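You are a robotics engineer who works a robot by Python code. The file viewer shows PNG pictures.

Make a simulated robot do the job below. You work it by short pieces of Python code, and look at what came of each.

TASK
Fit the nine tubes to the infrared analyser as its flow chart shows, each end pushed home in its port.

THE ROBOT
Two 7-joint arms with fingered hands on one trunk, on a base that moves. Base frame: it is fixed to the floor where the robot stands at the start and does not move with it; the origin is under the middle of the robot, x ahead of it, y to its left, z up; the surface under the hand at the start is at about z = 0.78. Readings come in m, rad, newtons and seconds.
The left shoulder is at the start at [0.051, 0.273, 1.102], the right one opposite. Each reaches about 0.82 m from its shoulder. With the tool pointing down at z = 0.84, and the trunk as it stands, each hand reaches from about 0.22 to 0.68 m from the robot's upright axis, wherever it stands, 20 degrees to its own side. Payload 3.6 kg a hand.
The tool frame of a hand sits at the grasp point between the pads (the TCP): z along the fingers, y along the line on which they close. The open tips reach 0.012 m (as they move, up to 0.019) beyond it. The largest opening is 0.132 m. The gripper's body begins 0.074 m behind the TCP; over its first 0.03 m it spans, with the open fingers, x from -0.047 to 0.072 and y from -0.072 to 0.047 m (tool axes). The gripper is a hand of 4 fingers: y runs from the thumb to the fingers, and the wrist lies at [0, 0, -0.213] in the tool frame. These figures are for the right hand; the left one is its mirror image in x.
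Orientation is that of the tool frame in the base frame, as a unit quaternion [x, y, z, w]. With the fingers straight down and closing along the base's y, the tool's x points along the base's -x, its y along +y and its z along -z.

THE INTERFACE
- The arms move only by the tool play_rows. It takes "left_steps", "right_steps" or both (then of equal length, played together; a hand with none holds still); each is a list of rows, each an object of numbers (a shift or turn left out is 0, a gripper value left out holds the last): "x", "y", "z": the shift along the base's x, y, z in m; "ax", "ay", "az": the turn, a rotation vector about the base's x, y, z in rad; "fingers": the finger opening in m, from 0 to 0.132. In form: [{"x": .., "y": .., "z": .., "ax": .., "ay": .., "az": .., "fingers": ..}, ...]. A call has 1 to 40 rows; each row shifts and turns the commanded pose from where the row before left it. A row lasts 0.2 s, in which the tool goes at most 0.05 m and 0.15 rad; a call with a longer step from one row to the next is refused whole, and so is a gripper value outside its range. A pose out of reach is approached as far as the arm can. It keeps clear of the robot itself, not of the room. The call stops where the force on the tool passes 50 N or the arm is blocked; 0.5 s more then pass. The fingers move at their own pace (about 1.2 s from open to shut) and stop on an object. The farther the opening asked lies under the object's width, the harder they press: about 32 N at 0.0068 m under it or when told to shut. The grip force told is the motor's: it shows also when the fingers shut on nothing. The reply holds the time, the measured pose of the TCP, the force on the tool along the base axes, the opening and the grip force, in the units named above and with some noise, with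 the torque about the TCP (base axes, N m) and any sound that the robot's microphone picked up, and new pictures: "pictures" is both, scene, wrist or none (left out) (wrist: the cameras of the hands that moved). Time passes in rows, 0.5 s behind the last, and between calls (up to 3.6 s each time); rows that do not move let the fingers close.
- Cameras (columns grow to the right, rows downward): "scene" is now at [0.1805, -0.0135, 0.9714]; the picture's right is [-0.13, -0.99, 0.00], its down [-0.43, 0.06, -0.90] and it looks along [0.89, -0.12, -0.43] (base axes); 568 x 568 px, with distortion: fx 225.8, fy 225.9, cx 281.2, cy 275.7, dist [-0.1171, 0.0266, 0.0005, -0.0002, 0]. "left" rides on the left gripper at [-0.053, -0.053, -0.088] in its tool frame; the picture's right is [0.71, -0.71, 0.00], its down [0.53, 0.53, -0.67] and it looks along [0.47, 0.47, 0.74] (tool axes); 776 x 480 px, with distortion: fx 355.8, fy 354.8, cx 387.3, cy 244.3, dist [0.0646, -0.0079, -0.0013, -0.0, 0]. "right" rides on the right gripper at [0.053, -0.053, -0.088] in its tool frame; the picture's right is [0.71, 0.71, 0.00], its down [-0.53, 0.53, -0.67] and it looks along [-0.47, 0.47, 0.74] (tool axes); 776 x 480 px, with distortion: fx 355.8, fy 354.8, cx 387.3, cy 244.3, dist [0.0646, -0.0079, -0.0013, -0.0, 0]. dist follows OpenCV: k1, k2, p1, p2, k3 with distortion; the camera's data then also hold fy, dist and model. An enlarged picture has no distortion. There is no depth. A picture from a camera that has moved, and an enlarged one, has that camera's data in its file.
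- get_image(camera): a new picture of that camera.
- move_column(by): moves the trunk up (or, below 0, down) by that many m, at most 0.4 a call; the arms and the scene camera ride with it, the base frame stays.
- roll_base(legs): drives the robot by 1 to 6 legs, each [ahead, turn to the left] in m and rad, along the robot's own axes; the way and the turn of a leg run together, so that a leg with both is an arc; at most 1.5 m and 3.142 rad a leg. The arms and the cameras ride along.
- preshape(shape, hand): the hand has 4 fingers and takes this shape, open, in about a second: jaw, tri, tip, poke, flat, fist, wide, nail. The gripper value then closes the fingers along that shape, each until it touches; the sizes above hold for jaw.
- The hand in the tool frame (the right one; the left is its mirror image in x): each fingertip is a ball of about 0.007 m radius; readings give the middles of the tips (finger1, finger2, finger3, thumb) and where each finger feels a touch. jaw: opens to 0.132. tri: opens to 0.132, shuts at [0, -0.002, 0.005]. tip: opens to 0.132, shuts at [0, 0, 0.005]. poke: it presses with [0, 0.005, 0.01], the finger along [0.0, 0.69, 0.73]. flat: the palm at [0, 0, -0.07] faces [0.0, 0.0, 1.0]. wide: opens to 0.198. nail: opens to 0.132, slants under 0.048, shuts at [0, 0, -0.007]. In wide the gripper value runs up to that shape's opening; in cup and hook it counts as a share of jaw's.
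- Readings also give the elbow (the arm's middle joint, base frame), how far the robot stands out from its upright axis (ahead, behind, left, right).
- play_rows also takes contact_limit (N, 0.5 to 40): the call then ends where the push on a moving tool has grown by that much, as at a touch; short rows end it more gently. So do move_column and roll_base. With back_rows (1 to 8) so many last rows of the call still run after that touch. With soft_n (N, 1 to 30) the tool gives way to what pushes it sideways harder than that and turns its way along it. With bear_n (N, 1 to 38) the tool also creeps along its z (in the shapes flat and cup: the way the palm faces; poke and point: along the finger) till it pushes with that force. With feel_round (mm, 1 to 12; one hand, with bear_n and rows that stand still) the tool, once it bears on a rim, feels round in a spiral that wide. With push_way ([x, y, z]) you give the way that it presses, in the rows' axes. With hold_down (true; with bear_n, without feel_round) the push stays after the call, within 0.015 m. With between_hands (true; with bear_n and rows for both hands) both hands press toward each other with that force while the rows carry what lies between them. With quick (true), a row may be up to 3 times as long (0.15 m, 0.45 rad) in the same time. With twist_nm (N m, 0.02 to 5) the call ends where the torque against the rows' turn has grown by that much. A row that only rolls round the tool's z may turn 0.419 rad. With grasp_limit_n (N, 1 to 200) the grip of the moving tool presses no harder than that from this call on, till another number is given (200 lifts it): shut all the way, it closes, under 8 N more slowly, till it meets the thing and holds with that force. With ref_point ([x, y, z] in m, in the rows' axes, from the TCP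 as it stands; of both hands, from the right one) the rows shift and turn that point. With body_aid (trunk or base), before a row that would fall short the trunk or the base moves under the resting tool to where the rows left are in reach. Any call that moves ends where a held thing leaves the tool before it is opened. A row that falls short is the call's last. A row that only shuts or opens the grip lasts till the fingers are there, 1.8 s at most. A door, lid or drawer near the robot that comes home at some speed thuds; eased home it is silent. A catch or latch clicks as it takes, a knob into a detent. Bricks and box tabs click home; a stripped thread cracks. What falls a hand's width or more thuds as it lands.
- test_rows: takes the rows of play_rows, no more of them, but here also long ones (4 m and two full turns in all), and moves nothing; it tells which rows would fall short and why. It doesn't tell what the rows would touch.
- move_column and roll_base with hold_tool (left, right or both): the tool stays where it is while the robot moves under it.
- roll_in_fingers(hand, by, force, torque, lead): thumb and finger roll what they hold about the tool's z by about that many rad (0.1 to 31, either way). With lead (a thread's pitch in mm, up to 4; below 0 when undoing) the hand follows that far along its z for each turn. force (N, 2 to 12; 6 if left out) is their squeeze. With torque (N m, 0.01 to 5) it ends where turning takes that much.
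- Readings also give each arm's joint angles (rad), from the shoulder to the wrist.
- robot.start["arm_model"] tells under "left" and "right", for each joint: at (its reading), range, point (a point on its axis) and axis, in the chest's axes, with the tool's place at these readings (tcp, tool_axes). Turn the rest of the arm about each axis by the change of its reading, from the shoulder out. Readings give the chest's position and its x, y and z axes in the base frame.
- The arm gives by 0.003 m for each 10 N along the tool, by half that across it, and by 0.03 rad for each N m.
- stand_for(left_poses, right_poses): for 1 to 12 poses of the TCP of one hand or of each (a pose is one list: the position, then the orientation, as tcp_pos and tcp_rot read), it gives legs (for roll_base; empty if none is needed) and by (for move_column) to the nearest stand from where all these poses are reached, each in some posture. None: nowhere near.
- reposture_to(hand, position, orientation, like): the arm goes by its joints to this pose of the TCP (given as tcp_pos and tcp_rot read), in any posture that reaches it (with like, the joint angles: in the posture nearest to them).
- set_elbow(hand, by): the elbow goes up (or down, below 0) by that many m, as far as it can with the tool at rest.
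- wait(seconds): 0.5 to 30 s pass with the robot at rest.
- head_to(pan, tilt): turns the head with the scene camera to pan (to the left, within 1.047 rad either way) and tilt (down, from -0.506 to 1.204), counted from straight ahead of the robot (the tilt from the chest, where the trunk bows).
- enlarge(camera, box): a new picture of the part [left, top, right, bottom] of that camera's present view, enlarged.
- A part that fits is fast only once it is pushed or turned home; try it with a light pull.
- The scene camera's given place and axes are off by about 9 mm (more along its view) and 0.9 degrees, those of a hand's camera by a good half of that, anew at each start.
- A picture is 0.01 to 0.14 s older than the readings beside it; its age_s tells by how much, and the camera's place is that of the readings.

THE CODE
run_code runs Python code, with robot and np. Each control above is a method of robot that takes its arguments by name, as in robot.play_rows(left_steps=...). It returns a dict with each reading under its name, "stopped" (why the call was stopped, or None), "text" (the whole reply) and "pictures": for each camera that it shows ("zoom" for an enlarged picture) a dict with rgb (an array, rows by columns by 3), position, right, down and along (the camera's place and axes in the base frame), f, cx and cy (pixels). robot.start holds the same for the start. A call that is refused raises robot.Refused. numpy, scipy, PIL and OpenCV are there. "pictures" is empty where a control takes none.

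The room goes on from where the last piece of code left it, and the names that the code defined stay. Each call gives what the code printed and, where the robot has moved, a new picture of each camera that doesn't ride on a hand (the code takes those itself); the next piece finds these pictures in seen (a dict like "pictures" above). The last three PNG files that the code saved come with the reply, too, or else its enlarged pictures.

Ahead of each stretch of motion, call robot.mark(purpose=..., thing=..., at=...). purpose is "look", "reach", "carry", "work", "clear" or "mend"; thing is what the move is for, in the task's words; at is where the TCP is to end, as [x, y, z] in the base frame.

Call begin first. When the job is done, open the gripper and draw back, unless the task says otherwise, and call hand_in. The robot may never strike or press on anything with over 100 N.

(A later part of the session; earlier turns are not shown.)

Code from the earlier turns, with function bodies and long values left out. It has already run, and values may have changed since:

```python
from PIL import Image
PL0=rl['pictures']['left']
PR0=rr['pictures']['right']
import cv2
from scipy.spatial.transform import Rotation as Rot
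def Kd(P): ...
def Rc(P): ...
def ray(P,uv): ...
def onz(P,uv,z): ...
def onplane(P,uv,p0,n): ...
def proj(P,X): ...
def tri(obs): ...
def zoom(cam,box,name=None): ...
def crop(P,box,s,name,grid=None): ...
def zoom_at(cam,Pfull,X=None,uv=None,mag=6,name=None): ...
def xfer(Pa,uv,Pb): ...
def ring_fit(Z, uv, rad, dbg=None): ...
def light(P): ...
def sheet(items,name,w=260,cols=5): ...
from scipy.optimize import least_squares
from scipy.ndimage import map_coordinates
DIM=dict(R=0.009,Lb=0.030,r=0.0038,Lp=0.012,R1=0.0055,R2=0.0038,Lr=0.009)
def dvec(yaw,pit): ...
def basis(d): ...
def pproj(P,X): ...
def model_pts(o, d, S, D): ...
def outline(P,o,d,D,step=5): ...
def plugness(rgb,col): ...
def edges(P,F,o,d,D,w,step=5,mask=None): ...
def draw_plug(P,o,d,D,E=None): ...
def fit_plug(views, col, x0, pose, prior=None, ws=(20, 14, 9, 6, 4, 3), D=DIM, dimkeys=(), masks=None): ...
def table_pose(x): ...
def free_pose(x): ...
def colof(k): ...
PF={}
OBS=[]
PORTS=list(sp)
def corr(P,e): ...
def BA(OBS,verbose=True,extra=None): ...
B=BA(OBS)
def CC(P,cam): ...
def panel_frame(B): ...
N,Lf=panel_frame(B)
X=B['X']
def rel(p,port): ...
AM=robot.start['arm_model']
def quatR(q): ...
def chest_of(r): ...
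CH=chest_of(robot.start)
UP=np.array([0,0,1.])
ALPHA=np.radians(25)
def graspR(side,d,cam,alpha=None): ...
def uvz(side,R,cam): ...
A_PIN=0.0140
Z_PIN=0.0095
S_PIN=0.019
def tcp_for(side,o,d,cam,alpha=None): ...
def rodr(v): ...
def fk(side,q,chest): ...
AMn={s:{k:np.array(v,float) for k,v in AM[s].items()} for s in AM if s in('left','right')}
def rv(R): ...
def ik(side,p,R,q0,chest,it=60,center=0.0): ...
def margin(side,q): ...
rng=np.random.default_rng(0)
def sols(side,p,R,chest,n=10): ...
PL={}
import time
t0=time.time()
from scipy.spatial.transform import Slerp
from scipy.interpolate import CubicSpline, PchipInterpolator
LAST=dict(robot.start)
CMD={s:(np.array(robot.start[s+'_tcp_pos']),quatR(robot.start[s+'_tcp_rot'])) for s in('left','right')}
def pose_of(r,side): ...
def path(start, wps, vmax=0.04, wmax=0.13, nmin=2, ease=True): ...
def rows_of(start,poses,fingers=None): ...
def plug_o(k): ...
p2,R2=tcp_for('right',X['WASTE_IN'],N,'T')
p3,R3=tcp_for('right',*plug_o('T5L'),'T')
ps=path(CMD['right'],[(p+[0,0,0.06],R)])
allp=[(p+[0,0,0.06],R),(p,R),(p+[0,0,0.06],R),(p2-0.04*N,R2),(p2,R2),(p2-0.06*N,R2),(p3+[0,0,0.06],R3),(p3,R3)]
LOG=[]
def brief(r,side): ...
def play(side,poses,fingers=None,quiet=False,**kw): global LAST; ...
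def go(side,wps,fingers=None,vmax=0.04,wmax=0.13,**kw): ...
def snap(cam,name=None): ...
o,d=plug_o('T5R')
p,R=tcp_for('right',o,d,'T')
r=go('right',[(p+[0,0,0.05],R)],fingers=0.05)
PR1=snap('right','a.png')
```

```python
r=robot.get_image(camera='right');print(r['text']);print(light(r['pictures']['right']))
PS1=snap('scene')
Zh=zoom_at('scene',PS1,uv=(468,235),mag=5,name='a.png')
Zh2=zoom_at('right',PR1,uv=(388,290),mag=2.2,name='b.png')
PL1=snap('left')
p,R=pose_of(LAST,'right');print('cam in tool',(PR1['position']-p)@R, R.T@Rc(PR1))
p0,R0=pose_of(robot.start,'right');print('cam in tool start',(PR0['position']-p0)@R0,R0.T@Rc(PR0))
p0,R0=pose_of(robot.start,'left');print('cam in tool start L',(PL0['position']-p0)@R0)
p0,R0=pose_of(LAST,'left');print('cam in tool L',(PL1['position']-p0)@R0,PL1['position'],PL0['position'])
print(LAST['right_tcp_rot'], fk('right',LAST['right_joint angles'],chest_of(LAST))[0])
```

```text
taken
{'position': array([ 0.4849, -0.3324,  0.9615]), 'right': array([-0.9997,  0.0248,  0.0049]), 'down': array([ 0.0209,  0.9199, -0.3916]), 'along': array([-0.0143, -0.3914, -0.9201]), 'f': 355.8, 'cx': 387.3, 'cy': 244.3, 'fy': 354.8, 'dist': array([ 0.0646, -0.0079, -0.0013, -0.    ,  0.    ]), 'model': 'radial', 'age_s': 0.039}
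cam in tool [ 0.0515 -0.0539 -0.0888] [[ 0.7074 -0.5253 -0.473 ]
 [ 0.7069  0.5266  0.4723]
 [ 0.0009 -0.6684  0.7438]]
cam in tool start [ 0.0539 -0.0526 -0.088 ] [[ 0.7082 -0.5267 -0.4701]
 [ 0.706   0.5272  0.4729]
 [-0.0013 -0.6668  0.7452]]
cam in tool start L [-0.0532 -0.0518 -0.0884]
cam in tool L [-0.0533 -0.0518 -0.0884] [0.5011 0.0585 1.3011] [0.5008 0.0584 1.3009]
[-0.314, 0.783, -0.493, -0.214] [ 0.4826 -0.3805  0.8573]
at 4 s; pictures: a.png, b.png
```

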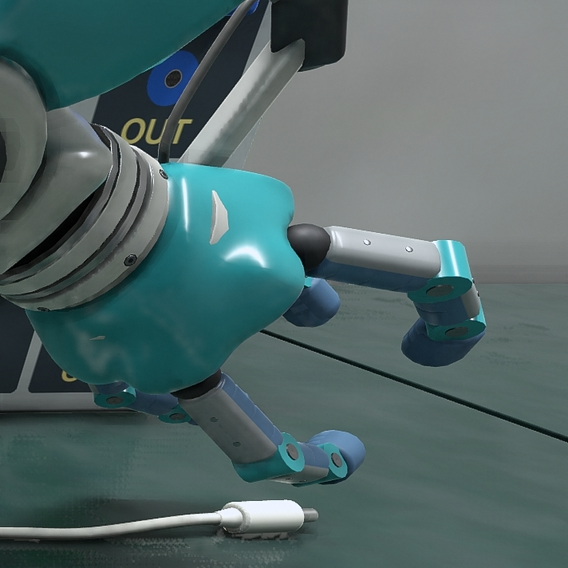

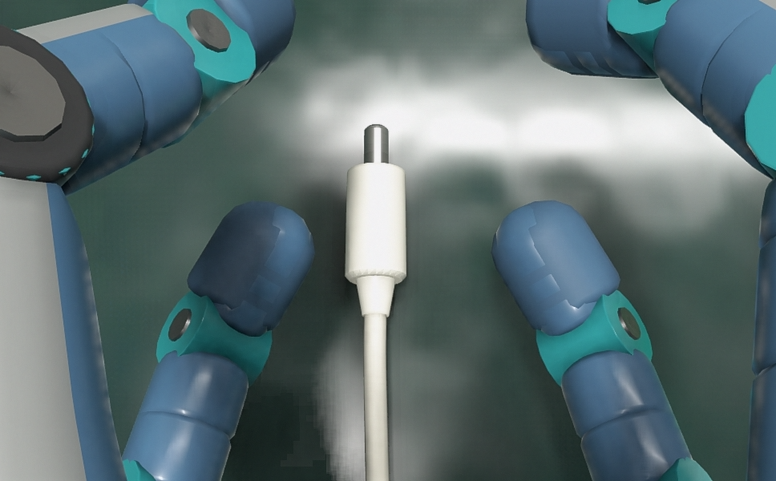

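```python
CAM0={'right':(np.array([0.053,-0.053,-0.088]),np.array([[0.7071,-0.5259,-0.4727],[0.7071,0.5259,0.4727],[0,-0.6685,0.7437]])),
      'left':(np.array([-0.053,-0.053,-0.088]),np.array([[0.7071,0.5259,0.4727],[-0.7071,0.5259,0.4727],[0,-0.6685,0.7437]]))}
def tcp_from_cam(P,side):
    c,M=CAM0[side];R=Rc(P)@M.T;U_,_,V_=np.linalg.svd(R);R=U_@V_;return np.array(P['position'])-R@c,R
pt,Rt=tcp_from_cam(PR1,'right');print(pt,(pt-CMD['right'][0])*1000,rv(Rt@CMD['right'][1].T))
def to_tool(P,pt,Rt):
    Q=dict(P);Q['position']=(P['position']-pt)@Rt
    for k in('right','down','along'):Q[k]=P[k]@Rt
    return Q
Ht=to_tool(PR1,pt,Rt);St=to_tool(CC(Zh,'scene'),pt,Rt);H2=to_tool(Zh2,pt,Rt)
# fingertip balls: where the hand camera should see them
print('tips',[pproj(H2,t)[0].round() for t in ([0,0.032,0.005],[-0.032,0,0.005])],[pproj(Ht,t)[0].round() for t in ([0.032,0,0.005],[0,-0.032,0.005])])
print('tips scene',[pproj(St,t)[0].round() for t in ([0.032,0,0.005],[0,0.032,0.005],[-0.032,0,0.005],[0,-0.032,0.005])])
for t in (0.005,0.006,0.007,0.008):
    print('t',t)
    print(' f1 PIP',onplane(Ht,(594,223),[0,-t,0],np.array([0,1.,0])),'DIP',onplane(Ht,(512,171),[0,-t,0],np.array([0,1.,0])))
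    print(' f2 PIP',onplane(Ht,(536,414),[t,0,0],np.array([1.,0,0])),'DIP',onplane(Ht,(498,327),[t,0,0],np.array([1.,0,0])))
    print(' th PIP',onplane(Ht,(212,223),[t,0,0],np.array([1.,0,0])),'DIP',onplane(Ht,(307,195),[t,0,0],np.array([1.,0,0])))
t=0.007
print('scene f1',[onplane(St,uv,[0,t,0],np.array([0,1.,0])) for uv in ((438,291),(455,331))],onplane(St,(308,248),[0,0,0],np.array([0,1.,0])))
print('scene f2',[onplane(St,uv,[t,0,0],np.array([1.,0,0])) for uv in ((292,453),(336,461))],onplane(St,(195,382),[0,0,0],np.array([1.,0,0])))
```

```text
[ 0.4832 -0.3805  0.8564] [-1.5227  2.1499  2.9538] [0.     0.0049 0.0033]
tips [array([519., 201.]), array([254., 201.])] [array([465., 164.]), array([309., 164.])]
tips scene [array([425., 339.]), array([329., 442.]), array([227., 399.]), array([308., 305.])]
t 0.005
 f1 PIP [ 0.0508 -0.005  -0.0435] DIP [ 0.0436 -0.005  -0.0188]
 f2 PIP [ 0.005   0.0595 -0.0399] DIP [ 0.005   0.0506 -0.0128]
 th PIP [ 0.005  -0.047  -0.0401] DIP [ 0.005  -0.0323 -0.0162]
t 0.006
 f1 PIP [ 0.0508 -0.006  -0.0444] DIP [ 0.0438 -0.006  -0.0202]
 f2 PIP [ 0.006   0.0572 -0.0409] DIP [ 0.006   0.0485 -0.0144]
 th PIP [ 0.006  -0.0471 -0.0411] DIP [ 0.006  -0.0327 -0.0177]
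t 0.007
 f1 PIP [ 0.0509 -0.007  -0.0454] DIP [ 0.0439 -0.007  -0.0217]
 f2 PIP [ 0.007   0.0548 -0.0419] DIP [ 0.007   0.0463 -0.016 ]
 th PIP [ 0.007  -0.0472 -0.0421] DIP [ 0.007  -0.0331 -0.0192]
t 0.008
 f1 PIP [ 0.0509 -0.008  -0.0463] DIP [ 0.0441 -0.008  -0.0231]
 f2 PIP [ 0.008   0.0525 -0.0429] DIP [ 0.008   0.0442 -0.0175]
 th PIP [ 0.008  -0.0473 -0.0431] DIP [ 0.008  -0.0336 -0.0207]
scene f1 [array([ 0.0509,  0.007 , -0.0312]), array([ 0.0436,  0.007 , -0.0049])] [ 0.0362  0.     -0.0696]
scene f2 [array([ 0.007 ,  0.0544, -0.0339]), array([ 0.007 ,  0.0472, -0.0076])] [ 0.      0.0387 -0.0718]
at 4 s; pictures: none, as the robot has not moved
```

```python
def see_plug(cam,Pf,k,o,d,mag=4,ws=(25,18,12,8,5,3),col=None,zsd=0.003,name=None,zp=None):
    Pc=CC(Pf,cam);Z=zoom_at(cam,Pf,uv=proj(Pc,o-0.01*d),mag=mag);Zc=CC(Z,cam);yw=np.arctan2(d[1],d[0]);zp=B['zp'] if zp is None else zp
    f=fit_plug([Zc],col or colof(k),np.r_[o,yw,0],free_pose,prior=lambda x:np.array([(x[2]-zp)/zsd,x[4]/0.01,(x[3]-yw)/0.2]),ws=ws)
    f['Z']=Z;f['Zc']=Zc;f['im']=draw_plug(Zc,f['o'],f['d'],DIM,f['Es'][0][1]);f['uv']=pproj(Zc,f['o']-DIM['Lb']/2*f['d'])[0]
    print(k,'o',f['o'],'yaw,pitch',np.degrees(f['x'][3:]).round(1),f['med'],f['inl'],'moved(mm)',((f['o']-o)*1000).round(1))
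    if name: Image.fromarray(f['im']).save(name)
    return f
def circle_pts(c,r,n=72):
    ph=np.linspace(0,2*np.pi,n,endpoint=False);return c+r*(np.outer(np.cos(ph),Lf)+np.outer(np.sin(ph),UP)),ph
def see_port(cam,Pf,k,mag=4,rr=0.0125,ws=(16,10,6,4,3),name=None,Z=None,x0=None):
    # fit the ring's outer edge; returns the centre's pixel in the enlarged picture
    c0=B['X'][k] if x0 is None else x0
    if Z is None: Z=zoom_at(cam,Pf,uv=proj(CC(Pf,cam),c0),mag=mag)
    Zc=CC(Z,cam)
    col='b' if 'RINSE' in k else 'g' if 'ZERO' in k else 'w';F=plugness(Z['rgb'],col)[0];x=np.array([0,0,rr]);Hh,Ww=F.shape
    for w in ws:
        c=c0+x[0]*Lf+x[1]*UP;uv=pproj(Zc,circle_pts(c,x[2])[0]);t=np.roll(uv,-1,0)-np.roll(uv,1,0);n=np.c_[t[:,1],-t[:,0]];n/=np.linalg.norm(n,axis=1)[:,None]
        if ((uv-uv.mean(0))*n).sum()<0:n=-n
        ts=np.arange(-w-1,w+1.01,0.5);Xs=uv[:,None]+ts[None,:,None]*n[:,None];pb=map_coordinates(F,[Xs[...,1],Xs[...,0]],order=1,mode='nearest');g=-(pb[:,4:]-pb[:,:-4])/2;tm=ts[2:-2]
        i=np.clip((g*np.exp(-0.5*(tm/(1.2*w))**2)).argmax(1),1,len(tm)-2);kk=np.arange(len(i));a,b,cc=g[kk,i-1],g[kk,i],g[kk,i+1]
        E=uv+(tm[i]+0.5*np.clip(0.5*(a-cc)/np.minimum(a-2*b+cc,-1e-6),-1,1))[:,None]*n;ok=(b>2.5)&(uv[:,0]>3)&(uv[:,0]<Ww-4)&(uv[:,1]>3)&(uv[:,1]<Hh-4);sc=max(0.7,w/5)
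        def er(x): return ((pproj(Zc,circle_pts(c0+x[0]*Lf+x[1]*UP,x[2])[0])-E)*n).sum(1)[ok]
        x=least_squares(lambda x:np.r_[np.sign(er(x))*sc*np.sqrt(np.log1p((er(x)/sc)**2)),(x[2]-rr)/0.0003],x,x_scale=1e-3).x
    c=c0+x[0]*Lf+x[1]*UP;e=np.abs(er(x));im=Z['rgb'].copy()
    cv2.polylines(im,[np.round(pproj(Zc,circle_pts(c,x[2])[0])*8).astype(np.int32)],True,(255,0,0),1,cv2.LINE_AA,3)
    for q in E[ok][e<1.5]: cv2.circle(im,(int(round(q[0])),int(round(q[1]))),1,(255,255,0),-1)
    if name: Image.fromarray(im).save(name)
    print(k,'off left,up (mm)',(x[:2]*1000).round(2),'r',round(x[2]*1000,2),'inliers',int((e<1.5).sum()),'med',np.median(e).round(2))
    return dict(c=c,uv=pproj(Zc,c)[0],Z=Z,im=im,n=int((e<1.5).sum()),r=x[2])
def init_plug(cam,Pf,uv,yw): 
    d=dvec(yw,0);return onz(CC(Pf,cam),uv,B['zp'])+0.013*d,d
f1=see_plug('right',PR1,'T5R',*init_plug('right',PR1,(382,281),PL['T5R'][1]))
f2=see_plug('right',PR1,'GR',*init_plug('right',PR1,(613,27),PL['GR'][1]))
g1=see_port('right',PR1,'ZERO_OUT',x0=onplane(CC(PR1,'right'),(58,215),X['ZERO_OUT'],N))
print(g1['c']-X['ZERO_OUT'])
sheet([('',f1['im']),('',f2['im']),('',g1['im'])],'a.png',w=600,cols=2)
OBS+=[('right','r1',light(f1['Z']),'T5R',f1['uv'],1.5),('right','r1',light(f2['Z']),'GR',f2['uv'],2.5),('right','r1',light(g1['Z']),'ZERO_OUT',g1['uv'],1.5)]
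B=BA(OBS);X=B['X'];N,Lf=panel_frame(B)
Ht=to_tool(CC(PR1,'right'),pt,Rt);St=to_tool(CC(Zh,'scene'),pt,Rt);H2=to_tool(CC(Zh2,'right'),pt,Rt)
print('tips',[pproj(H2,t)[0].round() for t in ([0,0.032,0.005],[-0.032,0,0.005])],[pproj(Ht,t)[0].round() for t in ([0.032,0,0.005],[0,-0.032,0.005])])
for t in (0.006,0.007):
    print('t',t)
    print(' f1 PIP',onplane(Ht,(594,223),[0,-t,0],np.array([0,1.,0])),'DIP',onplane(Ht,(512,171),[0,-t,0],np.array([0,1.,0])))
    print(' f2 PIP',onplane(Ht,(536,414),[t,0,0],np.array([1.,0,0])),'DIP',onplane(Ht,(498,327),[t,0,0],np.array([1.,0,0])))
    print(' th PIP',onplane(Ht,(212,223),[t,0,0],np.array([1.,0,0])),'DIP',onplane(Ht,(307,195),[t,0,0],np.array([1.,0,0])))
print('scene f1',[onplane(St,uv,[0,t,0],np.array([0,1.,0])) for uv in ((438,291),(455,331))],onplane(St,(308,248),[0,0,0],np.array([0,1.,0])))
print('scene f2',[onplane(St,uv,[t,0,0],np.array([1.,0,0])) for uv in ((292,453),(336,461))],onplane(St,(195,382),[0,0,0],np.array([1.,0,0])))
```

```text
T5R o [ 0.4839 -0.407   0.7818] yaw,pitch [-91.5  -0. ] [0.14] [0.88] moved(mm) [-0.2 -1.1 -5. ]
GR o [ 0.3183 -0.586   0.7867] yaw,pitch [-94.5  -0. ] [0.12] [1.0] moved(mm) [ 0.9  2.1 -0.1]
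ZERO_OUT off left,up (mm) [-0.31 -0.95] r 12.2 inliers 72 med 0.42
[-0.     -0.0004 -0.0001]
rms 14.148685442717587 worst [('s0', 'GR', array([   3.5, -121. ])), ('s0', 'T5R', array([-78.7, -57.5])), ('r1', 'GR', array([-0.5,  1.8])), ('s0', 'HOM_OUT', array([1. , 0.4]))]
scene [ 51.4 -73.1   0.9 -14.2  16.2  -5.9] sd [2.8 1.2 3.7 2.5 4.9 2.6]
right [  7.7 -28.3   0.9  -0.7  -7.8  17.3] sd [3.3 1.1 2.3 2.  3.8 4.2]
left [ 92.8 -18.8  -3.4   8.6   2.2  17.6] sd [4.1 4.2 1.5 5.4 4.7 6. ]
panel x0,yaw,ztop,zbot,zplug [ 0.5546 -0.0838  1.0217  0.9259  0.893 ] sd [0.0037 0.0054 0.0022 0.0024 0.0024]
tips [array([485., 367.]), array([218., 371.])] [array([442., 261.]), array([286., 263.])]
t 0.006
 f1 PIP [ 0.0695 -0.006  -0.0169] DIP [ 0.0612 -0.006   0.0119]
 f2 PIP [ 0.006   0.0882 -0.0043] DIP [0.006  0.0771 0.0327]
 th PIP [ 0.006  -0.0545 -0.0013] DIP [ 0.006  -0.034   0.0316]
t 0.007
 f1 PIP [ 0.0696 -0.007  -0.0178] DIP [ 0.0614 -0.007   0.0105]
 f2 PIP [ 0.007   0.0859 -0.0052] DIP [0.007  0.075  0.0311]
 th PIP [ 0.007  -0.0546 -0.0023] DIP [ 0.007  -0.0344  0.0301]
scene f1 [array([ 0.1383,  0.007 , -0.0952]), array([ 0.1331,  0.007 , -0.0758])] [ 0.1265  0.     -0.1207]
scene f2 [array([ 0.007 , -0.0749,  0.1165]), array([ 0.007 , -0.0846,  0.1526])] [ 0.     -0.0931  0.0613]
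at 4 s; pictures: a.png
```

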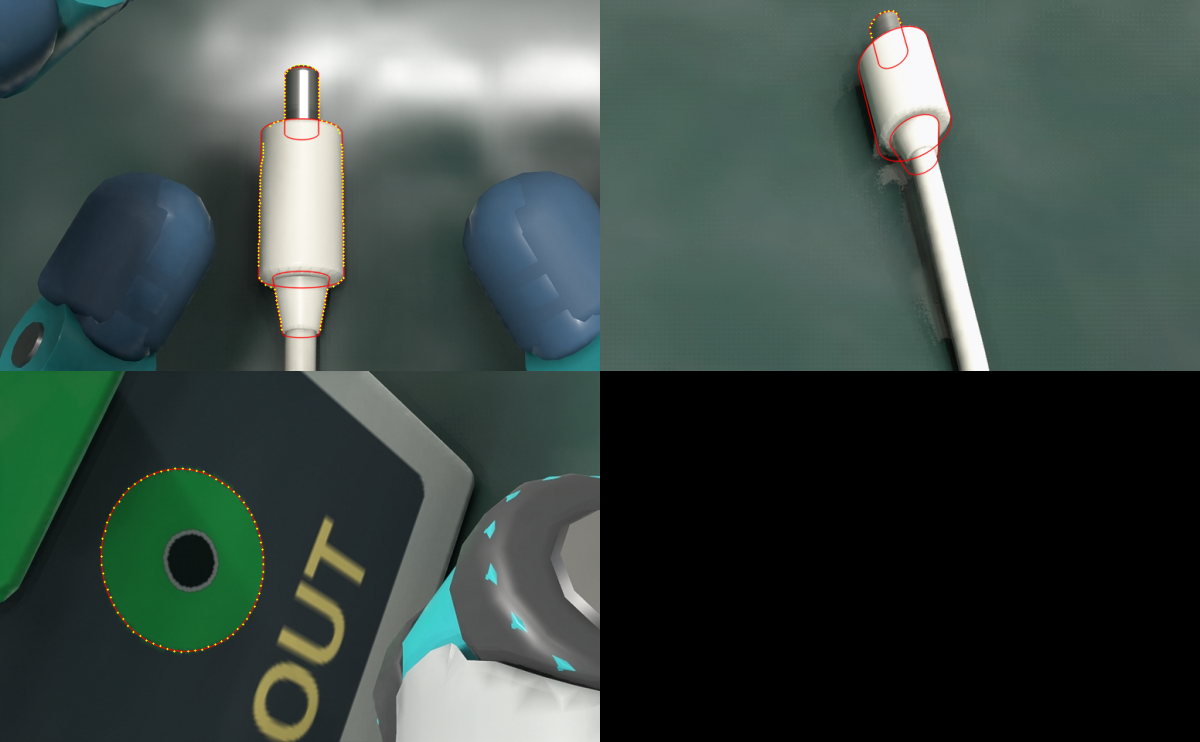

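```python
OBS=[o for o in OBS if not(o[1]=='r1' and o[3]=='GR')]
PL['T3R']=(f2['o']-0.013*f2['d'],f2['x'][3])
B=BA(OBS);X=B['X'];N,Lf=panel_frame(B);print(B['V'])
Ht=to_tool(CC(PR1,'right'),pt,Rt);St=to_tool(CC(Zh,'scene'),pt,Rt);H2=to_tool(CC(Zh2,'right'),pt,Rt)
print('tips',[pproj(H2,t)[0].round() for t in ([0,0.032,0.005],[-0.032,0,0.005])],[pproj(Ht,t)[0].round() for t in ([0.032,0,0.005],[0,-0.032,0.005])])
for t in (0.006,0.007):
    print('t',t)
    print(' f1 PIP',onplane(Ht,(594,223),[0,-t,0],np.array([0,1.,0])),'DIP',onplane(Ht,(512,171),[0,-t,0],np.array([0,1.,0])))
    print(' f2 PIP',onplane(Ht,(536,414),[t,0,0],np.array([1.,0,0])),'DIP',onplane(Ht,(498,327),[t,0,0],np.array([1.,0,0])))
    print(' th PIP',onplane(Ht,(212,223),[t,0,0],np.array([1.,0,0])),'DIP',onplane(Ht,(307,195),[t,0,0],np.array([1.,0,0])))
print('scene f1',[onplane(St,uv,[0,t,0],np.array([0,1.,0])) for uv in ((438,291),(455,331))],onplane(St,(308,248),[0,0,0],np.array([0,1.,0])))
print('scene f2',[onplane(St,uv,[t,0,0],np.array([1.,0,0])) for uv in ((292,453),(336,461))],onplane(St,(195,382),[0,0,0],np.array([1.,0,0])))
im=Zh2['rgb'].copy()
for t_ in ([0,0.032,0.005],[-0.032,0,0.005],[0.032,0,0.005],[0,-0.032,0.005]):
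    u=pproj(H2,t_)[0];dep=(t_-H2['position'])@H2['along'];cv2.circle(im,(int(u[0]),int(u[1])),int(0.007*H2['f']/dep),(255,0,0),1,cv2.LINE_AA)
Image.fromarray(im).save('a.png')
im=Zh['rgb'].copy()
for t_ in ([0,0.032,0.005],[-0.032,0,0.005],[0.032,0,0.005],[0,-0.032,0.005]):
    u=pproj(St,t_)[0];dep=(t_-St['position'])@St['along'];cv2.circle(im,(int(u[0]),int(u[1])),int(0.007*St['f']/dep),(255,0,0),1,cv2.LINE_AA)
Image.fromarray(im[200:540,200:540]).resize((850,850),Image.LANCZOS).save('b.png')
print(X['T5R'],X['V_OUT'])
```

```text
rms 0.1922197568488564 worst [('s0', 'HEAT_OUT', array([-0.1, -0.5])), ('l0', 'T1L', array([0.5, 0. ])), ('s0', 'PUMP_OUT', array([-0. , -0.5])), ('s0', 'T5R', array([ 0.4, -0.4]))]
scene [ -9.   -7.6   8.4 -11.8   0.5 -13.7] sd [2.1 1.3 2.4 2.4 3.1 1.8]
right [ 0.1 -5.9 -1.   2.2  3.   3.1] sd [2.1 1.1 1.6 1.9 2.6 2.5]
left [ 0.2  0.7 -2.9  3.3  2.3  0.1] sd [2.4 2.4 1.6 4.1 4.2 3.1]
panel x0,yaw,ztop,zbot,zplug [ 0.6394 -0.0637  0.9558  0.8309  0.7878] sd [0.0025 0.0033 0.0016 0.002  0.002 ]
{'l0': array([ 0.    ,  0.    , -0.    ,  0.0002,  0.0001,  0.    ]), 'r0': array([ 0.    , -0.0001, -0.    ,  0.0002,  0.0002,  0.    ]), 'r1': array([-0.    ,  0.    ,  0.    , -0.0001, -0.    ,  0.0002]), 's0': array([-0.    , -0.    ,  0.    , -0.0002,  0.    , -0.0002])}
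tips [array([516., 237.]), array([252., 238.])] [array([463., 186.]), array([309., 186.])]
t 0.006
 f1 PIP [ 0.0545 -0.006  -0.0381] DIP [ 0.047  -0.006  -0.0122]
 f2 PIP [ 0.006   0.0627 -0.0338] DIP [ 0.006   0.0537 -0.0049]
 th PIP [ 0.006  -0.05   -0.0338] DIP [ 0.006  -0.0344 -0.0083]
t 0.007
 f1 PIP [ 0.0545 -0.007  -0.039 ] DIP [ 0.0472 -0.007  -0.0136]
 f2 PIP [ 0.007   0.0604 -0.0348] DIP [ 0.007   0.0515 -0.0065]
 th PIP [ 0.007  -0.0502 -0.0348] DIP [ 0.007  -0.0348 -0.0098]
scene f1 [array([ 0.0519,  0.007 , -0.0321]), array([ 0.0446,  0.007 , -0.006 ])] [ 0.0372  0.     -0.0704]
scene f2 [array([ 0.007 ,  0.0528, -0.0324]), array([ 0.007 ,  0.0456, -0.006 ])] [ 0.      0.0371 -0.0705]
[ 0.4845 -0.392   0.7878] [ 0.6227 -0.2611  0.8309]
at 4 s; pictures: a.png, b.png
```

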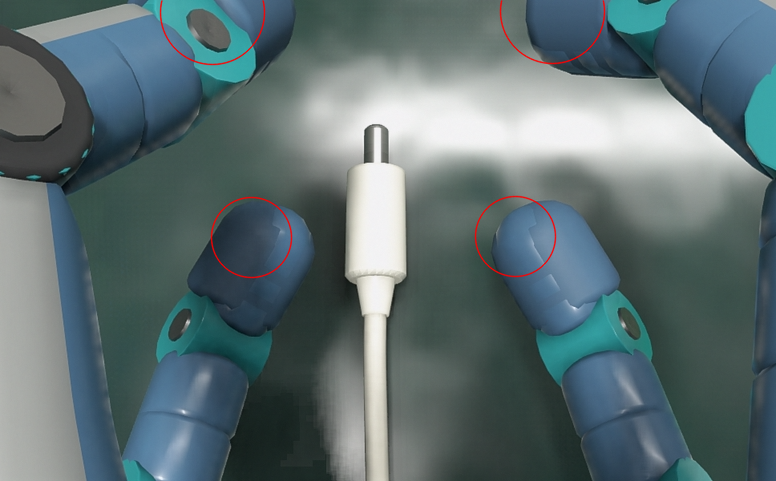

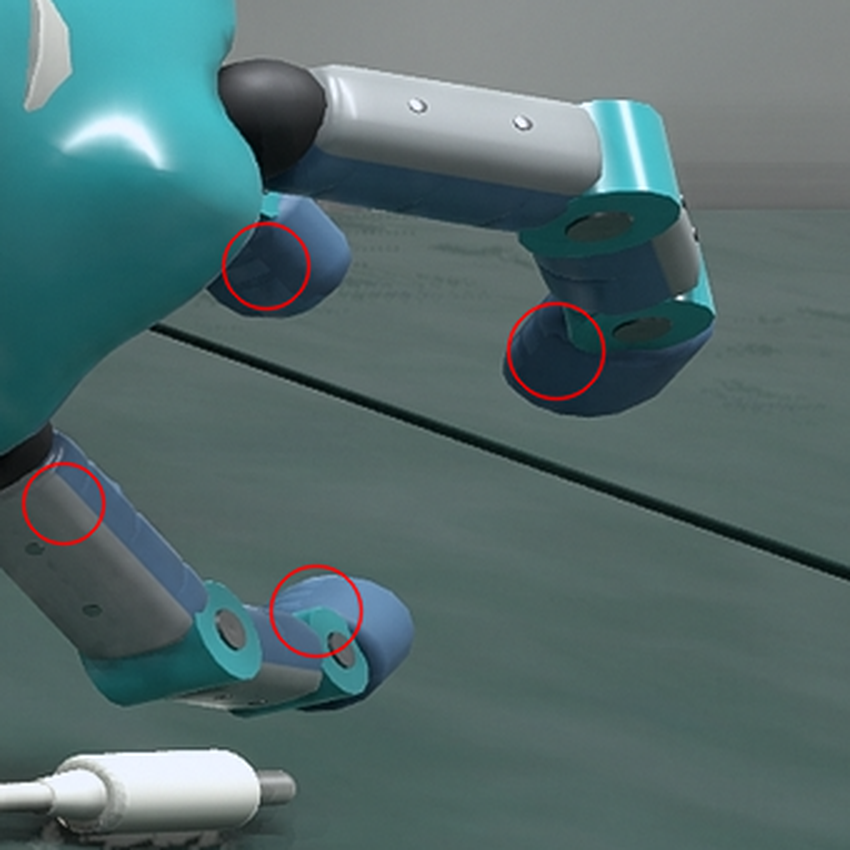

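```python
def fit_ball(Z,c0,r0,ang0,span=80,ws=(14,9,5,3)):
    im=cv2.GaussianBlur(Z['rgb'].astype(np.float32),(0,0),1.0);F=(im[...,2]-im[...,1])/(im.sum(2)+30)*300
    x=np.array([c0[0],c0[1],r0],float);a=np.radians(np.linspace(ang0-span,ang0+span,60));n=np.c_[np.cos(a),np.sin(a)]
    for w in ws:
        uv=x[:2]+x[2]*n;ts=np.arange(-w-1,w+1.01,0.5);Xs=uv[:,None]+ts[None,:,None]*n[:,None]
        pb=map_coordinates(F,[Xs[...,1],Xs[...,0]],order=1,mode='nearest');g=-(pb[:,4:]-pb[:,:-4]);E=uv+ts[2:-2][g.argmax(1)][:,None]*n
        x=least_squares(lambda x:np.linalg.norm(E-x[:2],axis=1)-x[2],x,loss='soft_l1').x
    o=Z['rgb'].copy();cv2.circle(o,(int(x[0]*8),int(x[1]*8)),int(x[2]*8),(255,0,0),1,cv2.LINE_AA,3)
    for q in E: cv2.circle(o,(int(round(q[0])),int(round(q[1]))),1,(255,255,0),-1)
    R_=int(x[2]*1.8);o=np.pad(o,((R_,R_),(R_,R_),(0,0)))[int(x[1]):int(x[1])+2*R_,int(x[0]):int(x[0])+2*R_]
    return x,o
Zt=zoom_at('right',PR1,uv=(395,240),mag=2.4)
items=[];TIPO=[]
for nm,t_,uv,r0,an in (('f1',[0.032,0,0.005],(480,184),30,195),('th',[0,-0.032,0.005],(317,184),29,-40),('f2',[0,0.032,0.005],(458,293),22,-122),('f3',[-0.032,0,0.005],(332,294),22,-58)):
    x,o=fit_ball(Zt,xfer(PR1,uv,Zt),r0*Zt['f']/356,an,span=75);items.append((nm,o));Tt=to_tool(CC(Zt,'right'),pt,Rt);dep=(t_-Tt['position'])@Tt['along']
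    print(nm,x.round(1),'pred',pproj(Tt,t_)[0].round(1),'radius',x[2]/Zt['f']*dep);TIPO.append(('right',light(Zt),t_,x[:2]))
for nm,t_,uv,r0,an in (('f1',[0.032,0,0.005],(426,342),24,125),('f2',[0,0.032,0.005],(342,452),22,-30),('th',[0,-0.032,0.005],(317,303),22,40)):
    x,o=fit_ball(Zh,uv,r0,an,span=70,ws=(7,5,3));items.append((nm,o));dep=(t_-St['position'])@St['along']
    print(nm,x.round(1),'pred',pproj(St,t_)[0].round(1),'radius',x[2]/Zh['f']*dep)
sheet(items,'a.png',w=300,cols=4)
print(LAST['right_fingertips'])
```

```text
f1 [594.8 108.5  73.6] pred [550.7 110.1] radius 0.009025137895252621
th [195.8 111.8  74.3] pred [181.6 111.1] radius 0.00909888145189432
f2 [542.4 372.8  57.4] pred [510.5 355. ] radius 0.009066566039110154
f3 [234.6 372.2  56.7] pred [223.7 356. ] radius 0.008936016739060129
f1 [430.7 337.8  28.4] pred [422.6 341. ] radius 0.010412111185389308
f2 [342.8 452.3  21.7] pred [326.7 444.6] radius 0.008324361128717579
th [311.8 299.2  26.6] pred [306.2 307. ] radius 0.01095982578623991
[[0.0325, 0.0005, 0.0049], [0.0001, 0.0317, 0.0055], [-0.0319, -0.0001, 0.0045], [0.0, -0.0306, 0.0054]]
at 4 s; pictures: a.png
```

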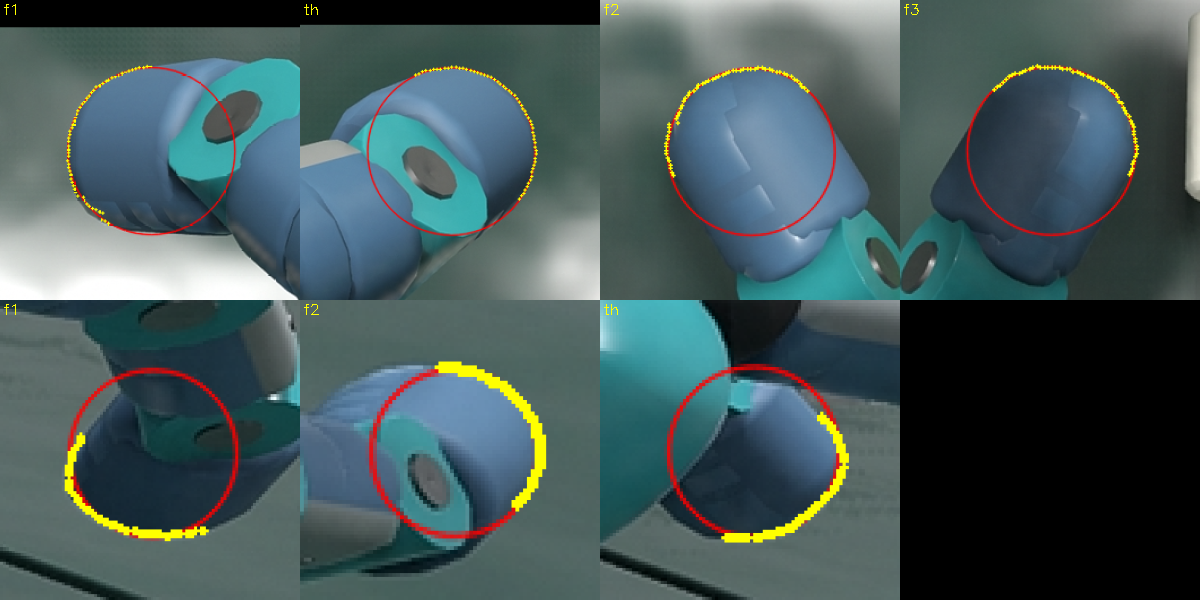

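```python
TIPS={'right':[(to_tool(Z,pt,Rt),np.array(t_),uv) for c,Z,t_,uv in TIPO],'left':[]}
def tip_res(Xd,x):
    out=[]
    for side,off in(('right',6),('left',12)):
        for grp in [TIPS[side]]:
            if not grp: continue
            rays=[ray(corr(Z,x[off:off+6]),uv) for Z,t_,uv in grp];A=[];b=[]
            for (o,v),(Z,t_,uv) in zip(rays,grp):
                M=np.eye(3)-np.outer(v,v);e=np.r_[t_[:2]/np.linalg.norm(t_[:2]),0];A.append(np.c_[M@e,M@UP]/0.0002);b.append(M@o/0.0002)
            A.append(np.array([[0,1/0.001],[1/0.002,0]]));b.append(np.array([0.005/0.001,(np.linalg.norm(grp[0][1][:2])+0.002)/0.002]))
            A=np.vstack(A);b=np.concatenate(b);s=np.linalg.lstsq(A,b,rcond=None)[0];out.append(A@s-b);tip_res.last=s
    return np.concatenate(out)
B=BA(OBS,extra=tip_res);X=B['X'];N,Lf=panel_frame(B);print(tip_res(X,B['x']).round(1),tip_res.last)
Ht=to_tool(CC(PR1,'right'),pt,Rt);St=to_tool(CC(Zh,'scene'),pt,Rt)
for t in (0.007,0.008,0.009):
    print('t',t)
    print(' f1 PIP',onplane(Ht,(594,223),[0,-t,0],np.array([0,1.,0])),'DIP',onplane(Ht,(512,171),[0,-t,0],np.array([0,1.,0])))
    print(' f2 PIP',onplane(Ht,(536,414),[t,0,0],np.array([1.,0,0])),'DIP',onplane(Ht,(498,327),[t,0,0],np.array([1.,0,0])))
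    print(' th PIP',onplane(Ht,(212,223),[t,0,0],np.array([1.,0,0])),'DIP',onplane(Ht,(307,195),[t,0,0],np.array([1.,0,0])))
    print(' scene f1',[onplane(St,uv,[0,t,0],np.array([0,1.,0])) for uv in ((438,291),(455,331))],'f2',[onplane(St,uv,[t,0,0],np.array([1.,0,0])) for uv in ((292,453),(336,461))])
print(X['T5R'],X['V_OUT'])
Zs=zoom_at('scene',PS1,uv=(468,287),mag=6)
c=X['T5R'];d=dvec(np.radians(-91.5),0)
f=fit_plug([CC(f1['Z'],'right'),CC(Zs,'scene')],'w',np.r_[c+0.013*d,np.radians(-91.5),0],free_pose,dimkeys=('R','Lb','r','Lp','R1','R2'),ws=(12,8,5,3,3))
print(f['x'],f['med'],f['inl']);Image.fromarray(draw_plug(CC(f1['Z'],'right'),f['o'],f['d'],f['D'],f['Es'][0][1])).save('a.png')
```

```text
rms 0.17723429114982167 worst [('s0', 'HEAT_OUT', array([-0. , -0.5])), ('s0', 'PUMP_OUT', array([-0. , -0.5])), ('s0', 'T5R', array([ 0.3, -0.5])), ('s0', 'V_ZERO', array([-0. , -0.4]))]
scene [ -6.7  -7.5  11.9 -11.4  -0.9 -14.3] sd [1.4 1.3 1.2 2.3 2.5 1.6]
right [-3.4 -7.   0.9  2.2  3.8  1.7] sd [0.3 0.6 1.  1.8 2.2 1.8]
left [ 0.3 -1.4 -3.2  6.1  3.1 -1.1] sd [2.2 2.2 1.6 4.  3.8 2.8]
panel x0,yaw,ztop,zbot,zplug [ 0.6417 -0.062   0.9544  0.8297  0.7866] sd [0.0014 0.0026 0.0011 0.0014 0.0015]
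[-0.1  1.  -0.7 -0.3 -1.2  0.1 -0.  -0.7  0.7  0.4  0.6 -0.  -0.6 -0.1] [0.0338 0.0044]
t 0.007
 f1 PIP [ 0.0517 -0.007  -0.0349] DIP [ 0.0441 -0.007  -0.0084]
 f2 PIP [ 0.007   0.0521 -0.0353] DIP [ 0.007   0.0436 -0.0085]
 th PIP [ 0.007  -0.0526 -0.0355] DIP [ 0.007  -0.0381 -0.0119]
 scene f1 [array([ 0.0504,  0.007 , -0.0326]), array([ 0.0431,  0.007 , -0.0068])] f2 [array([ 0.007 ,  0.0538, -0.0352]), array([ 0.007 ,  0.0467, -0.0093])]
t 0.008
 f1 PIP [ 0.0517 -0.008  -0.0358] DIP [ 0.0443 -0.008  -0.0098]
 f2 PIP [ 0.008   0.0497 -0.0363] DIP [ 0.008   0.0414 -0.0101]
 th PIP [ 0.008  -0.0527 -0.0365] DIP [ 0.008  -0.0385 -0.0134]
 scene f1 [array([ 0.0509,  0.008 , -0.0341]), array([ 0.0436,  0.008 , -0.0083])] f2 [array([ 0.008 ,  0.0549, -0.0373]), array([ 0.008 ,  0.0479, -0.0115])]
t 0.009
 f1 PIP [ 0.0518 -0.009  -0.0368] DIP [ 0.0445 -0.009  -0.0113]
 f2 PIP [ 0.009   0.0474 -0.0373] DIP [ 0.009   0.0393 -0.0117]
 th PIP [ 0.009  -0.0528 -0.0375] DIP [ 0.009  -0.039  -0.0149]
 scene f1 [array([ 0.0514,  0.009 , -0.0355]), array([ 0.0442,  0.009 , -0.0099])] f2 [array([ 0.009 ,  0.0561, -0.0394]), array([ 0.009 ,  0.0491, -0.0138])]
[ 0.4877 -0.3938  0.7866] [ 0.6253 -0.2628  0.8297]
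[ 0.4874 -0.4065  0.7865 -1.5963 -0.0027  0.0069  0.0252  0.003   0.0115  0.0046  0.0028] [0.11, 0.78] [0.9, 0.62]
at 4 s; pictures: a.png
```

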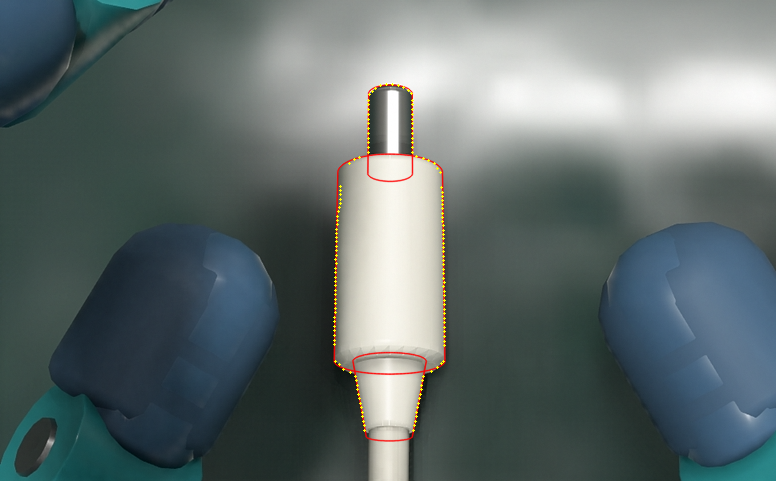

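```python
DIM.update(R=0.00697,Lb=0.0254,r=0.003,Lp=0.0115,R1=0.0046,R2=0.0029,Lr=0.0093)
A_PIN=0.0152;Z_PIN=0.0047;S_PIN=0.020;ALPHA=np.radians(32)
def sync(side,name=None):
    P=snap(side,name);pr=tcp_from_cam(P,side)
    print('sync',side,'err(mm)',((pr[0]-CMD[side][0])*1000).round(1),'rot(mrad)',(rv(pr[1]@CMD[side][1].T)*1000).round(0));CMD[side]=pr;return P
P=sync('right')
o,d=f['o'].copy(),dvec(f['x'][3],0);o[2]=0.7867
p,R=tcp_for('right',o,d,'T')
r=go('right',[(p+[0,0,0.016],R)],fingers=0.034,vmax=0.02)
PR2=sync('right','a.png');PS2=snap('scene');Zh=zoom_at('scene',PS2,uv=(462,272),mag=6,name='b.png')
f1=see_plug('right',PR2,'T5R',o,d,mag=3,name='c.png',ws=(12,8,5,3))
print(LAST['right_fingertips'])
```

```text
sync right err(mm) [-1.5  2.1  3. ] rot(mrad) [0. 5. 3.]
t=4.9 right pos [ 0.4875 -0.3917  0.8166] err(mm) [-0.3 -1.2 -1.5] rot err [-6. -3. -0.] F [0.1, -0.6, 1.1] gap 0.0334 grip 0.1 | stopped: None
sync right err(mm) [ 0.2 -1.3 -0.6] rot(mrad) [-4. -1. -2.]
T5R o [ 0.4868 -0.4072  0.7852] yaw,pitch [-91.6  -0. ] [0.16] [0.96] moved(mm) [-0.6 -0.7 -1.5]
[[0.0224, -0.0004, 0.0051], [-0.0003, 0.0225, 0.0047], [-0.0224, -0.0004, 0.0049], [0.0, -0.0225, 0.0047]]
at 5 s; pictures: scene, a.png, b.png, c.png
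```

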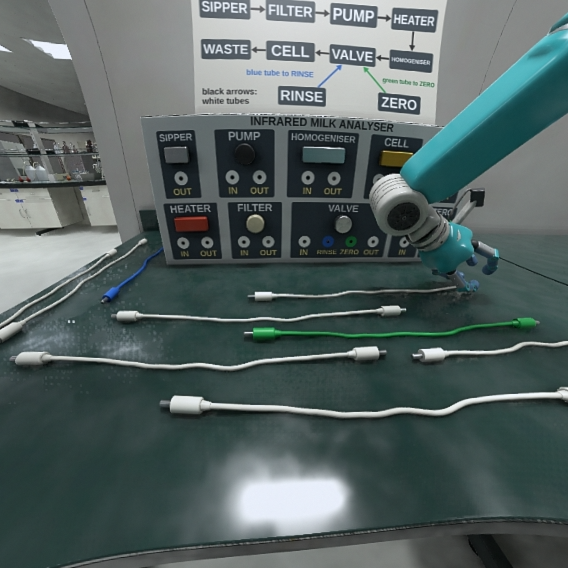

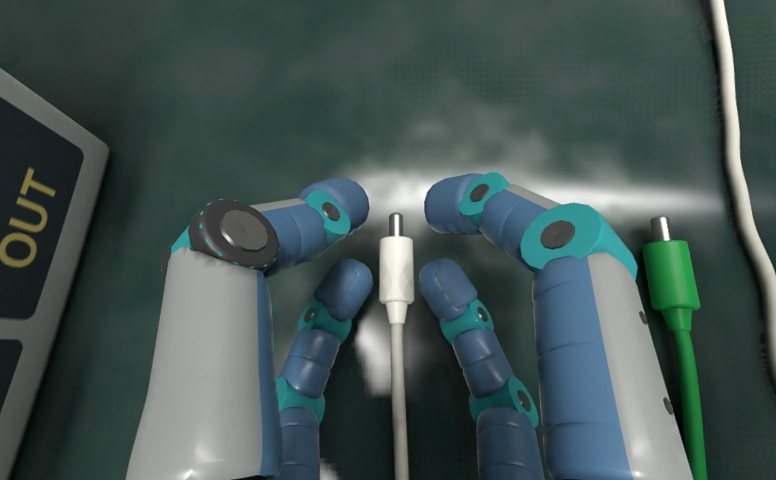

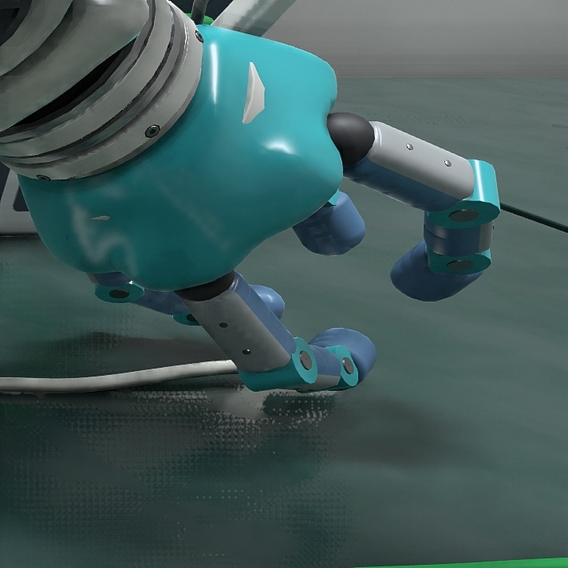

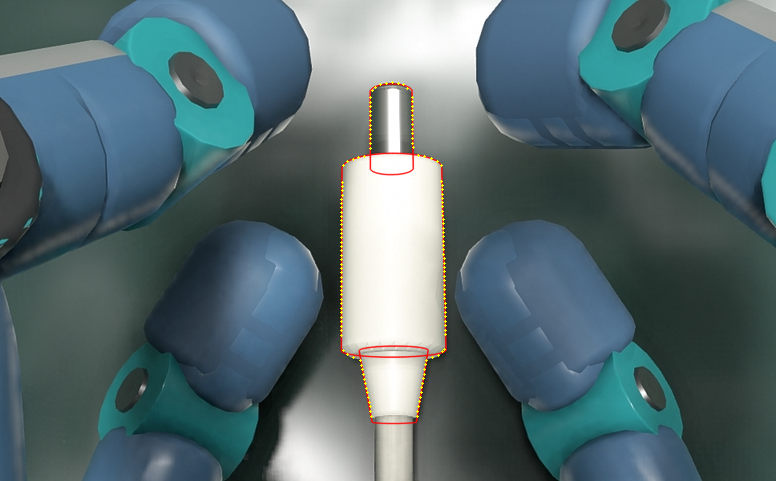

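```python
pt2,Rt2=CMD['right'];Hw=CC(PR2,'right');Ht=to_tool(Hw,pt2,Rt2);t=0.007
J={'f1PIP':onplane(Ht,(556,234),[0,-t,0],np.array([0,1.,0]))*[1,0,1],'f1DIP':onplane(Ht,(480,192),[0,-t,0],np.array([0,1.,0]))*[1,0,1],
 'f2PIP':onplane(Ht,(523,400),[t,0,0],np.array([1.,0,0]))*[0,1,1],'f2DIP':onplane(Ht,(482,316),[t,0,0],np.array([1.,0,0]))*[0,1,1],'f2tip':np.array([0,0.0243,0.0045])}
for k,v in J.items(): print(k,v,'height',round((pt2+Rt2@v)[2]-0.7797,4))
o=0.5*(f1['o']+o);o[2]=0.7867;o[0]=f1['o'][0]
p,R=tcp_for('right',o,d,'T');print(p-pt2)
ps=[(pt2+(p-pt2)*np.array([min(1,2*s),min(1,2*s),s]),R) for s in np.linspace(0.2,1.0,5)]
r=play('right',ps,contact_limit=3)
PR3=sync('right','a.png');print(r['text'][:0]);print('tip centre height over plug axis',(CMD['right'][0]-p)[2])
Zh=zoom_at('scene',PS2,uv=(462,280),mag=6,name='b.png')
print(r['text'])
```

```text
f1PIP [ 0.0458 -0.     -0.0328] height 0.0825
f1DIP [ 0.0353 -0.     -0.0077] height 0.063
f2PIP [ 0.      0.0461 -0.0331] height 0.0274
f2DIP [ 0.     0.034 -0.009] height 0.022
f2tip [0.     0.0243 0.0045] height 0.0208
[-0.0008  0.001  -0.0154]
t=6.5 right pos [ 0.4879 -0.3888  0.807 ] err(mm) [0.7 2.1 4.9] rot err [ 4. -3.  0.] F [0.7, 1.1, -0.3] gap 0.0344 grip 0.0 | stopped: stopped in row 5 (right hand): the force on the tool changed by as much as was asked; the commanded pose now lies on the row's line, as far along as the tool got
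    right_touch: [-, [-0.0043, 0.0416, -0.0031], -, -]
sync right err(mm) [-1.5 -1.2 -1.3] rot(mrad) [ 1.  0. -2.]

tip centre height over plug axis 0.003632073459673868
time: 6.5
left_tcp_pos: [0.4476, 0.1104, 1.2128]
left_tcp_rot: [0.0, 1.0, 0.0, -0.001]
left_ft_force: [0.3, 0.7, 0.4]
left_torque: [0.0, 0.0, -0.01]
left_finger_gap: 0.1318
left_gripper_force: 0.0
left_shape: jaw
left_fingertips: [[-0.0729, 0.0004, 0.005], [0.0003, 0.073, 0.0045], [0.0739, -0.0006, 0.0048], [-0.0002, -0.073, 0.0051]]
left_joint angles: [2.203, 0.721, -1.248, 1.133, -1.051, 2.016, -0.527]
left_elbow: [0.2957, 0.3146, 1.2913]
right_tcp_pos: [0.4879, -0.3888, 0.807]
right_tcp_rot: [-0.324, 0.813, -0.444, -0.189]
right_ft_force: [0.7, 1.1, -0.3]
right_torque: [0.03, -0.01, 0.03]
right_finger_gap: 0.0344
right_gripper_force: 0.0
right_shape: jaw
right_fingertips: [[0.0229, -0.0005, 0.0048], [0.0005, 0.0228, 0.0052], [-0.0237, -0.0002, 0.0046], [-0.0007, -0.0235, 0.0046]]
right_touch: [-, [-0.0043, 0.0416, -0.0031], -, -]
right_joint angles: [1.742, 0.672, -2.225, 1.531, 1.442, -1.621, -1.155]
right_elbow: [0.3531, -0.3571, 1.1318]
right joints allow a turn about the tool's z of: [4.189, -1.745]
trunk travel left (down, up): [-0.349, 0.327]
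robot x, y, heading: [-0.0008, 0.0002, 0.0]
stands out: [0.539, 0.25, 0.386, 0.427]
chest position: [0.0144, 0.0005, 1.0706]
chest axes: [[0.9979, 0.0, -0.0642], [0.0, 1.0, -0.0001], [0.0642, 0.0001, 0.9979]]
head pan, tilt: [-0.131, 0.447]
stopped in row 5 (right hand): the force on the tool changed by as much as was asked; the commanded pose now lies on the row's line, as far along as the tool got
at 7 s; pictures: scene, a.png, b.png
```

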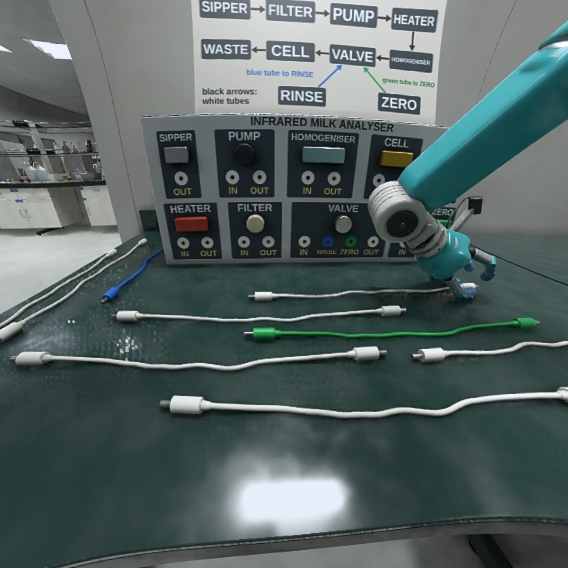

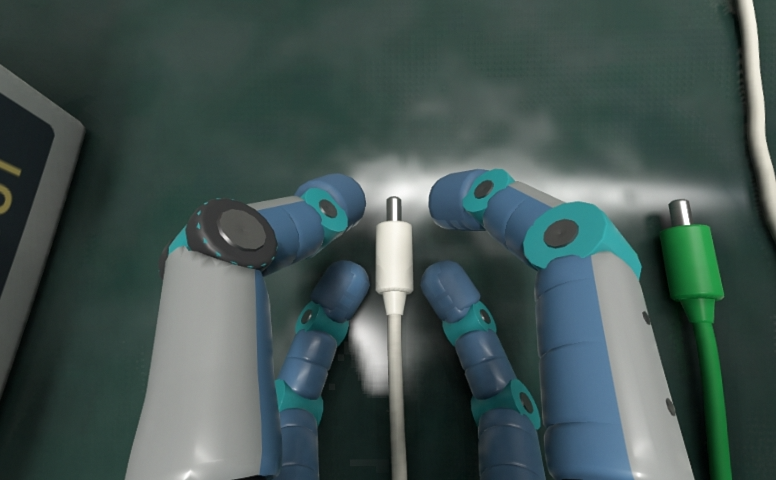

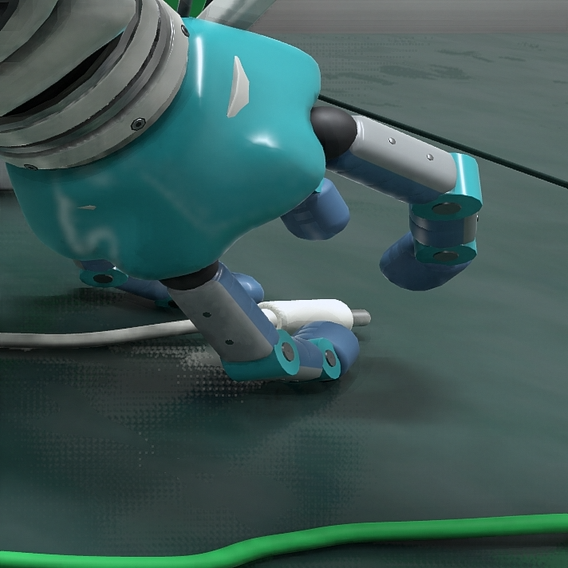

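```python
p0,R0=CMD['right'];pg=p+[0,0,0.0020];pg[:2]=p[:2]
r=play('right',[(pg,R)]*2,fingers=[0.027,0.0],grasp_limit_n=25)
print(r['right_fingertips'],r['right_torque'])
PR4=snap('right','a.png');Zh=zoom_at('scene',PS2,uv=(462,280),mag=6,name='b.png');Zg=zoom_at('right',PR4,uv=(395,255),mag=3,name='c.png')
print((tcp_from_cam(PR4,'right')[0]-p)*1000)
```

```text
t=8.6 right pos [ 0.49   -0.3901  0.8051] err(mm) [2.8 0.8 1. ] rot err [-8. -3. -2.] F [-0.4, 0.5, 6.4] gap 0.0 grip 25.0 | stopped: None
[[0.0061, -0.0004, 0.0057], [-0.0002, 0.0054, 0.0055], [-0.0049, 0.0006, 0.006], [0.0001, -0.0059, 0.006]] [-0.02, 0.0, 0.01]
[ 1.7514 -0.8645  4.3621]
at 9 s; pictures: scene, a.png, b.png, c.png
```

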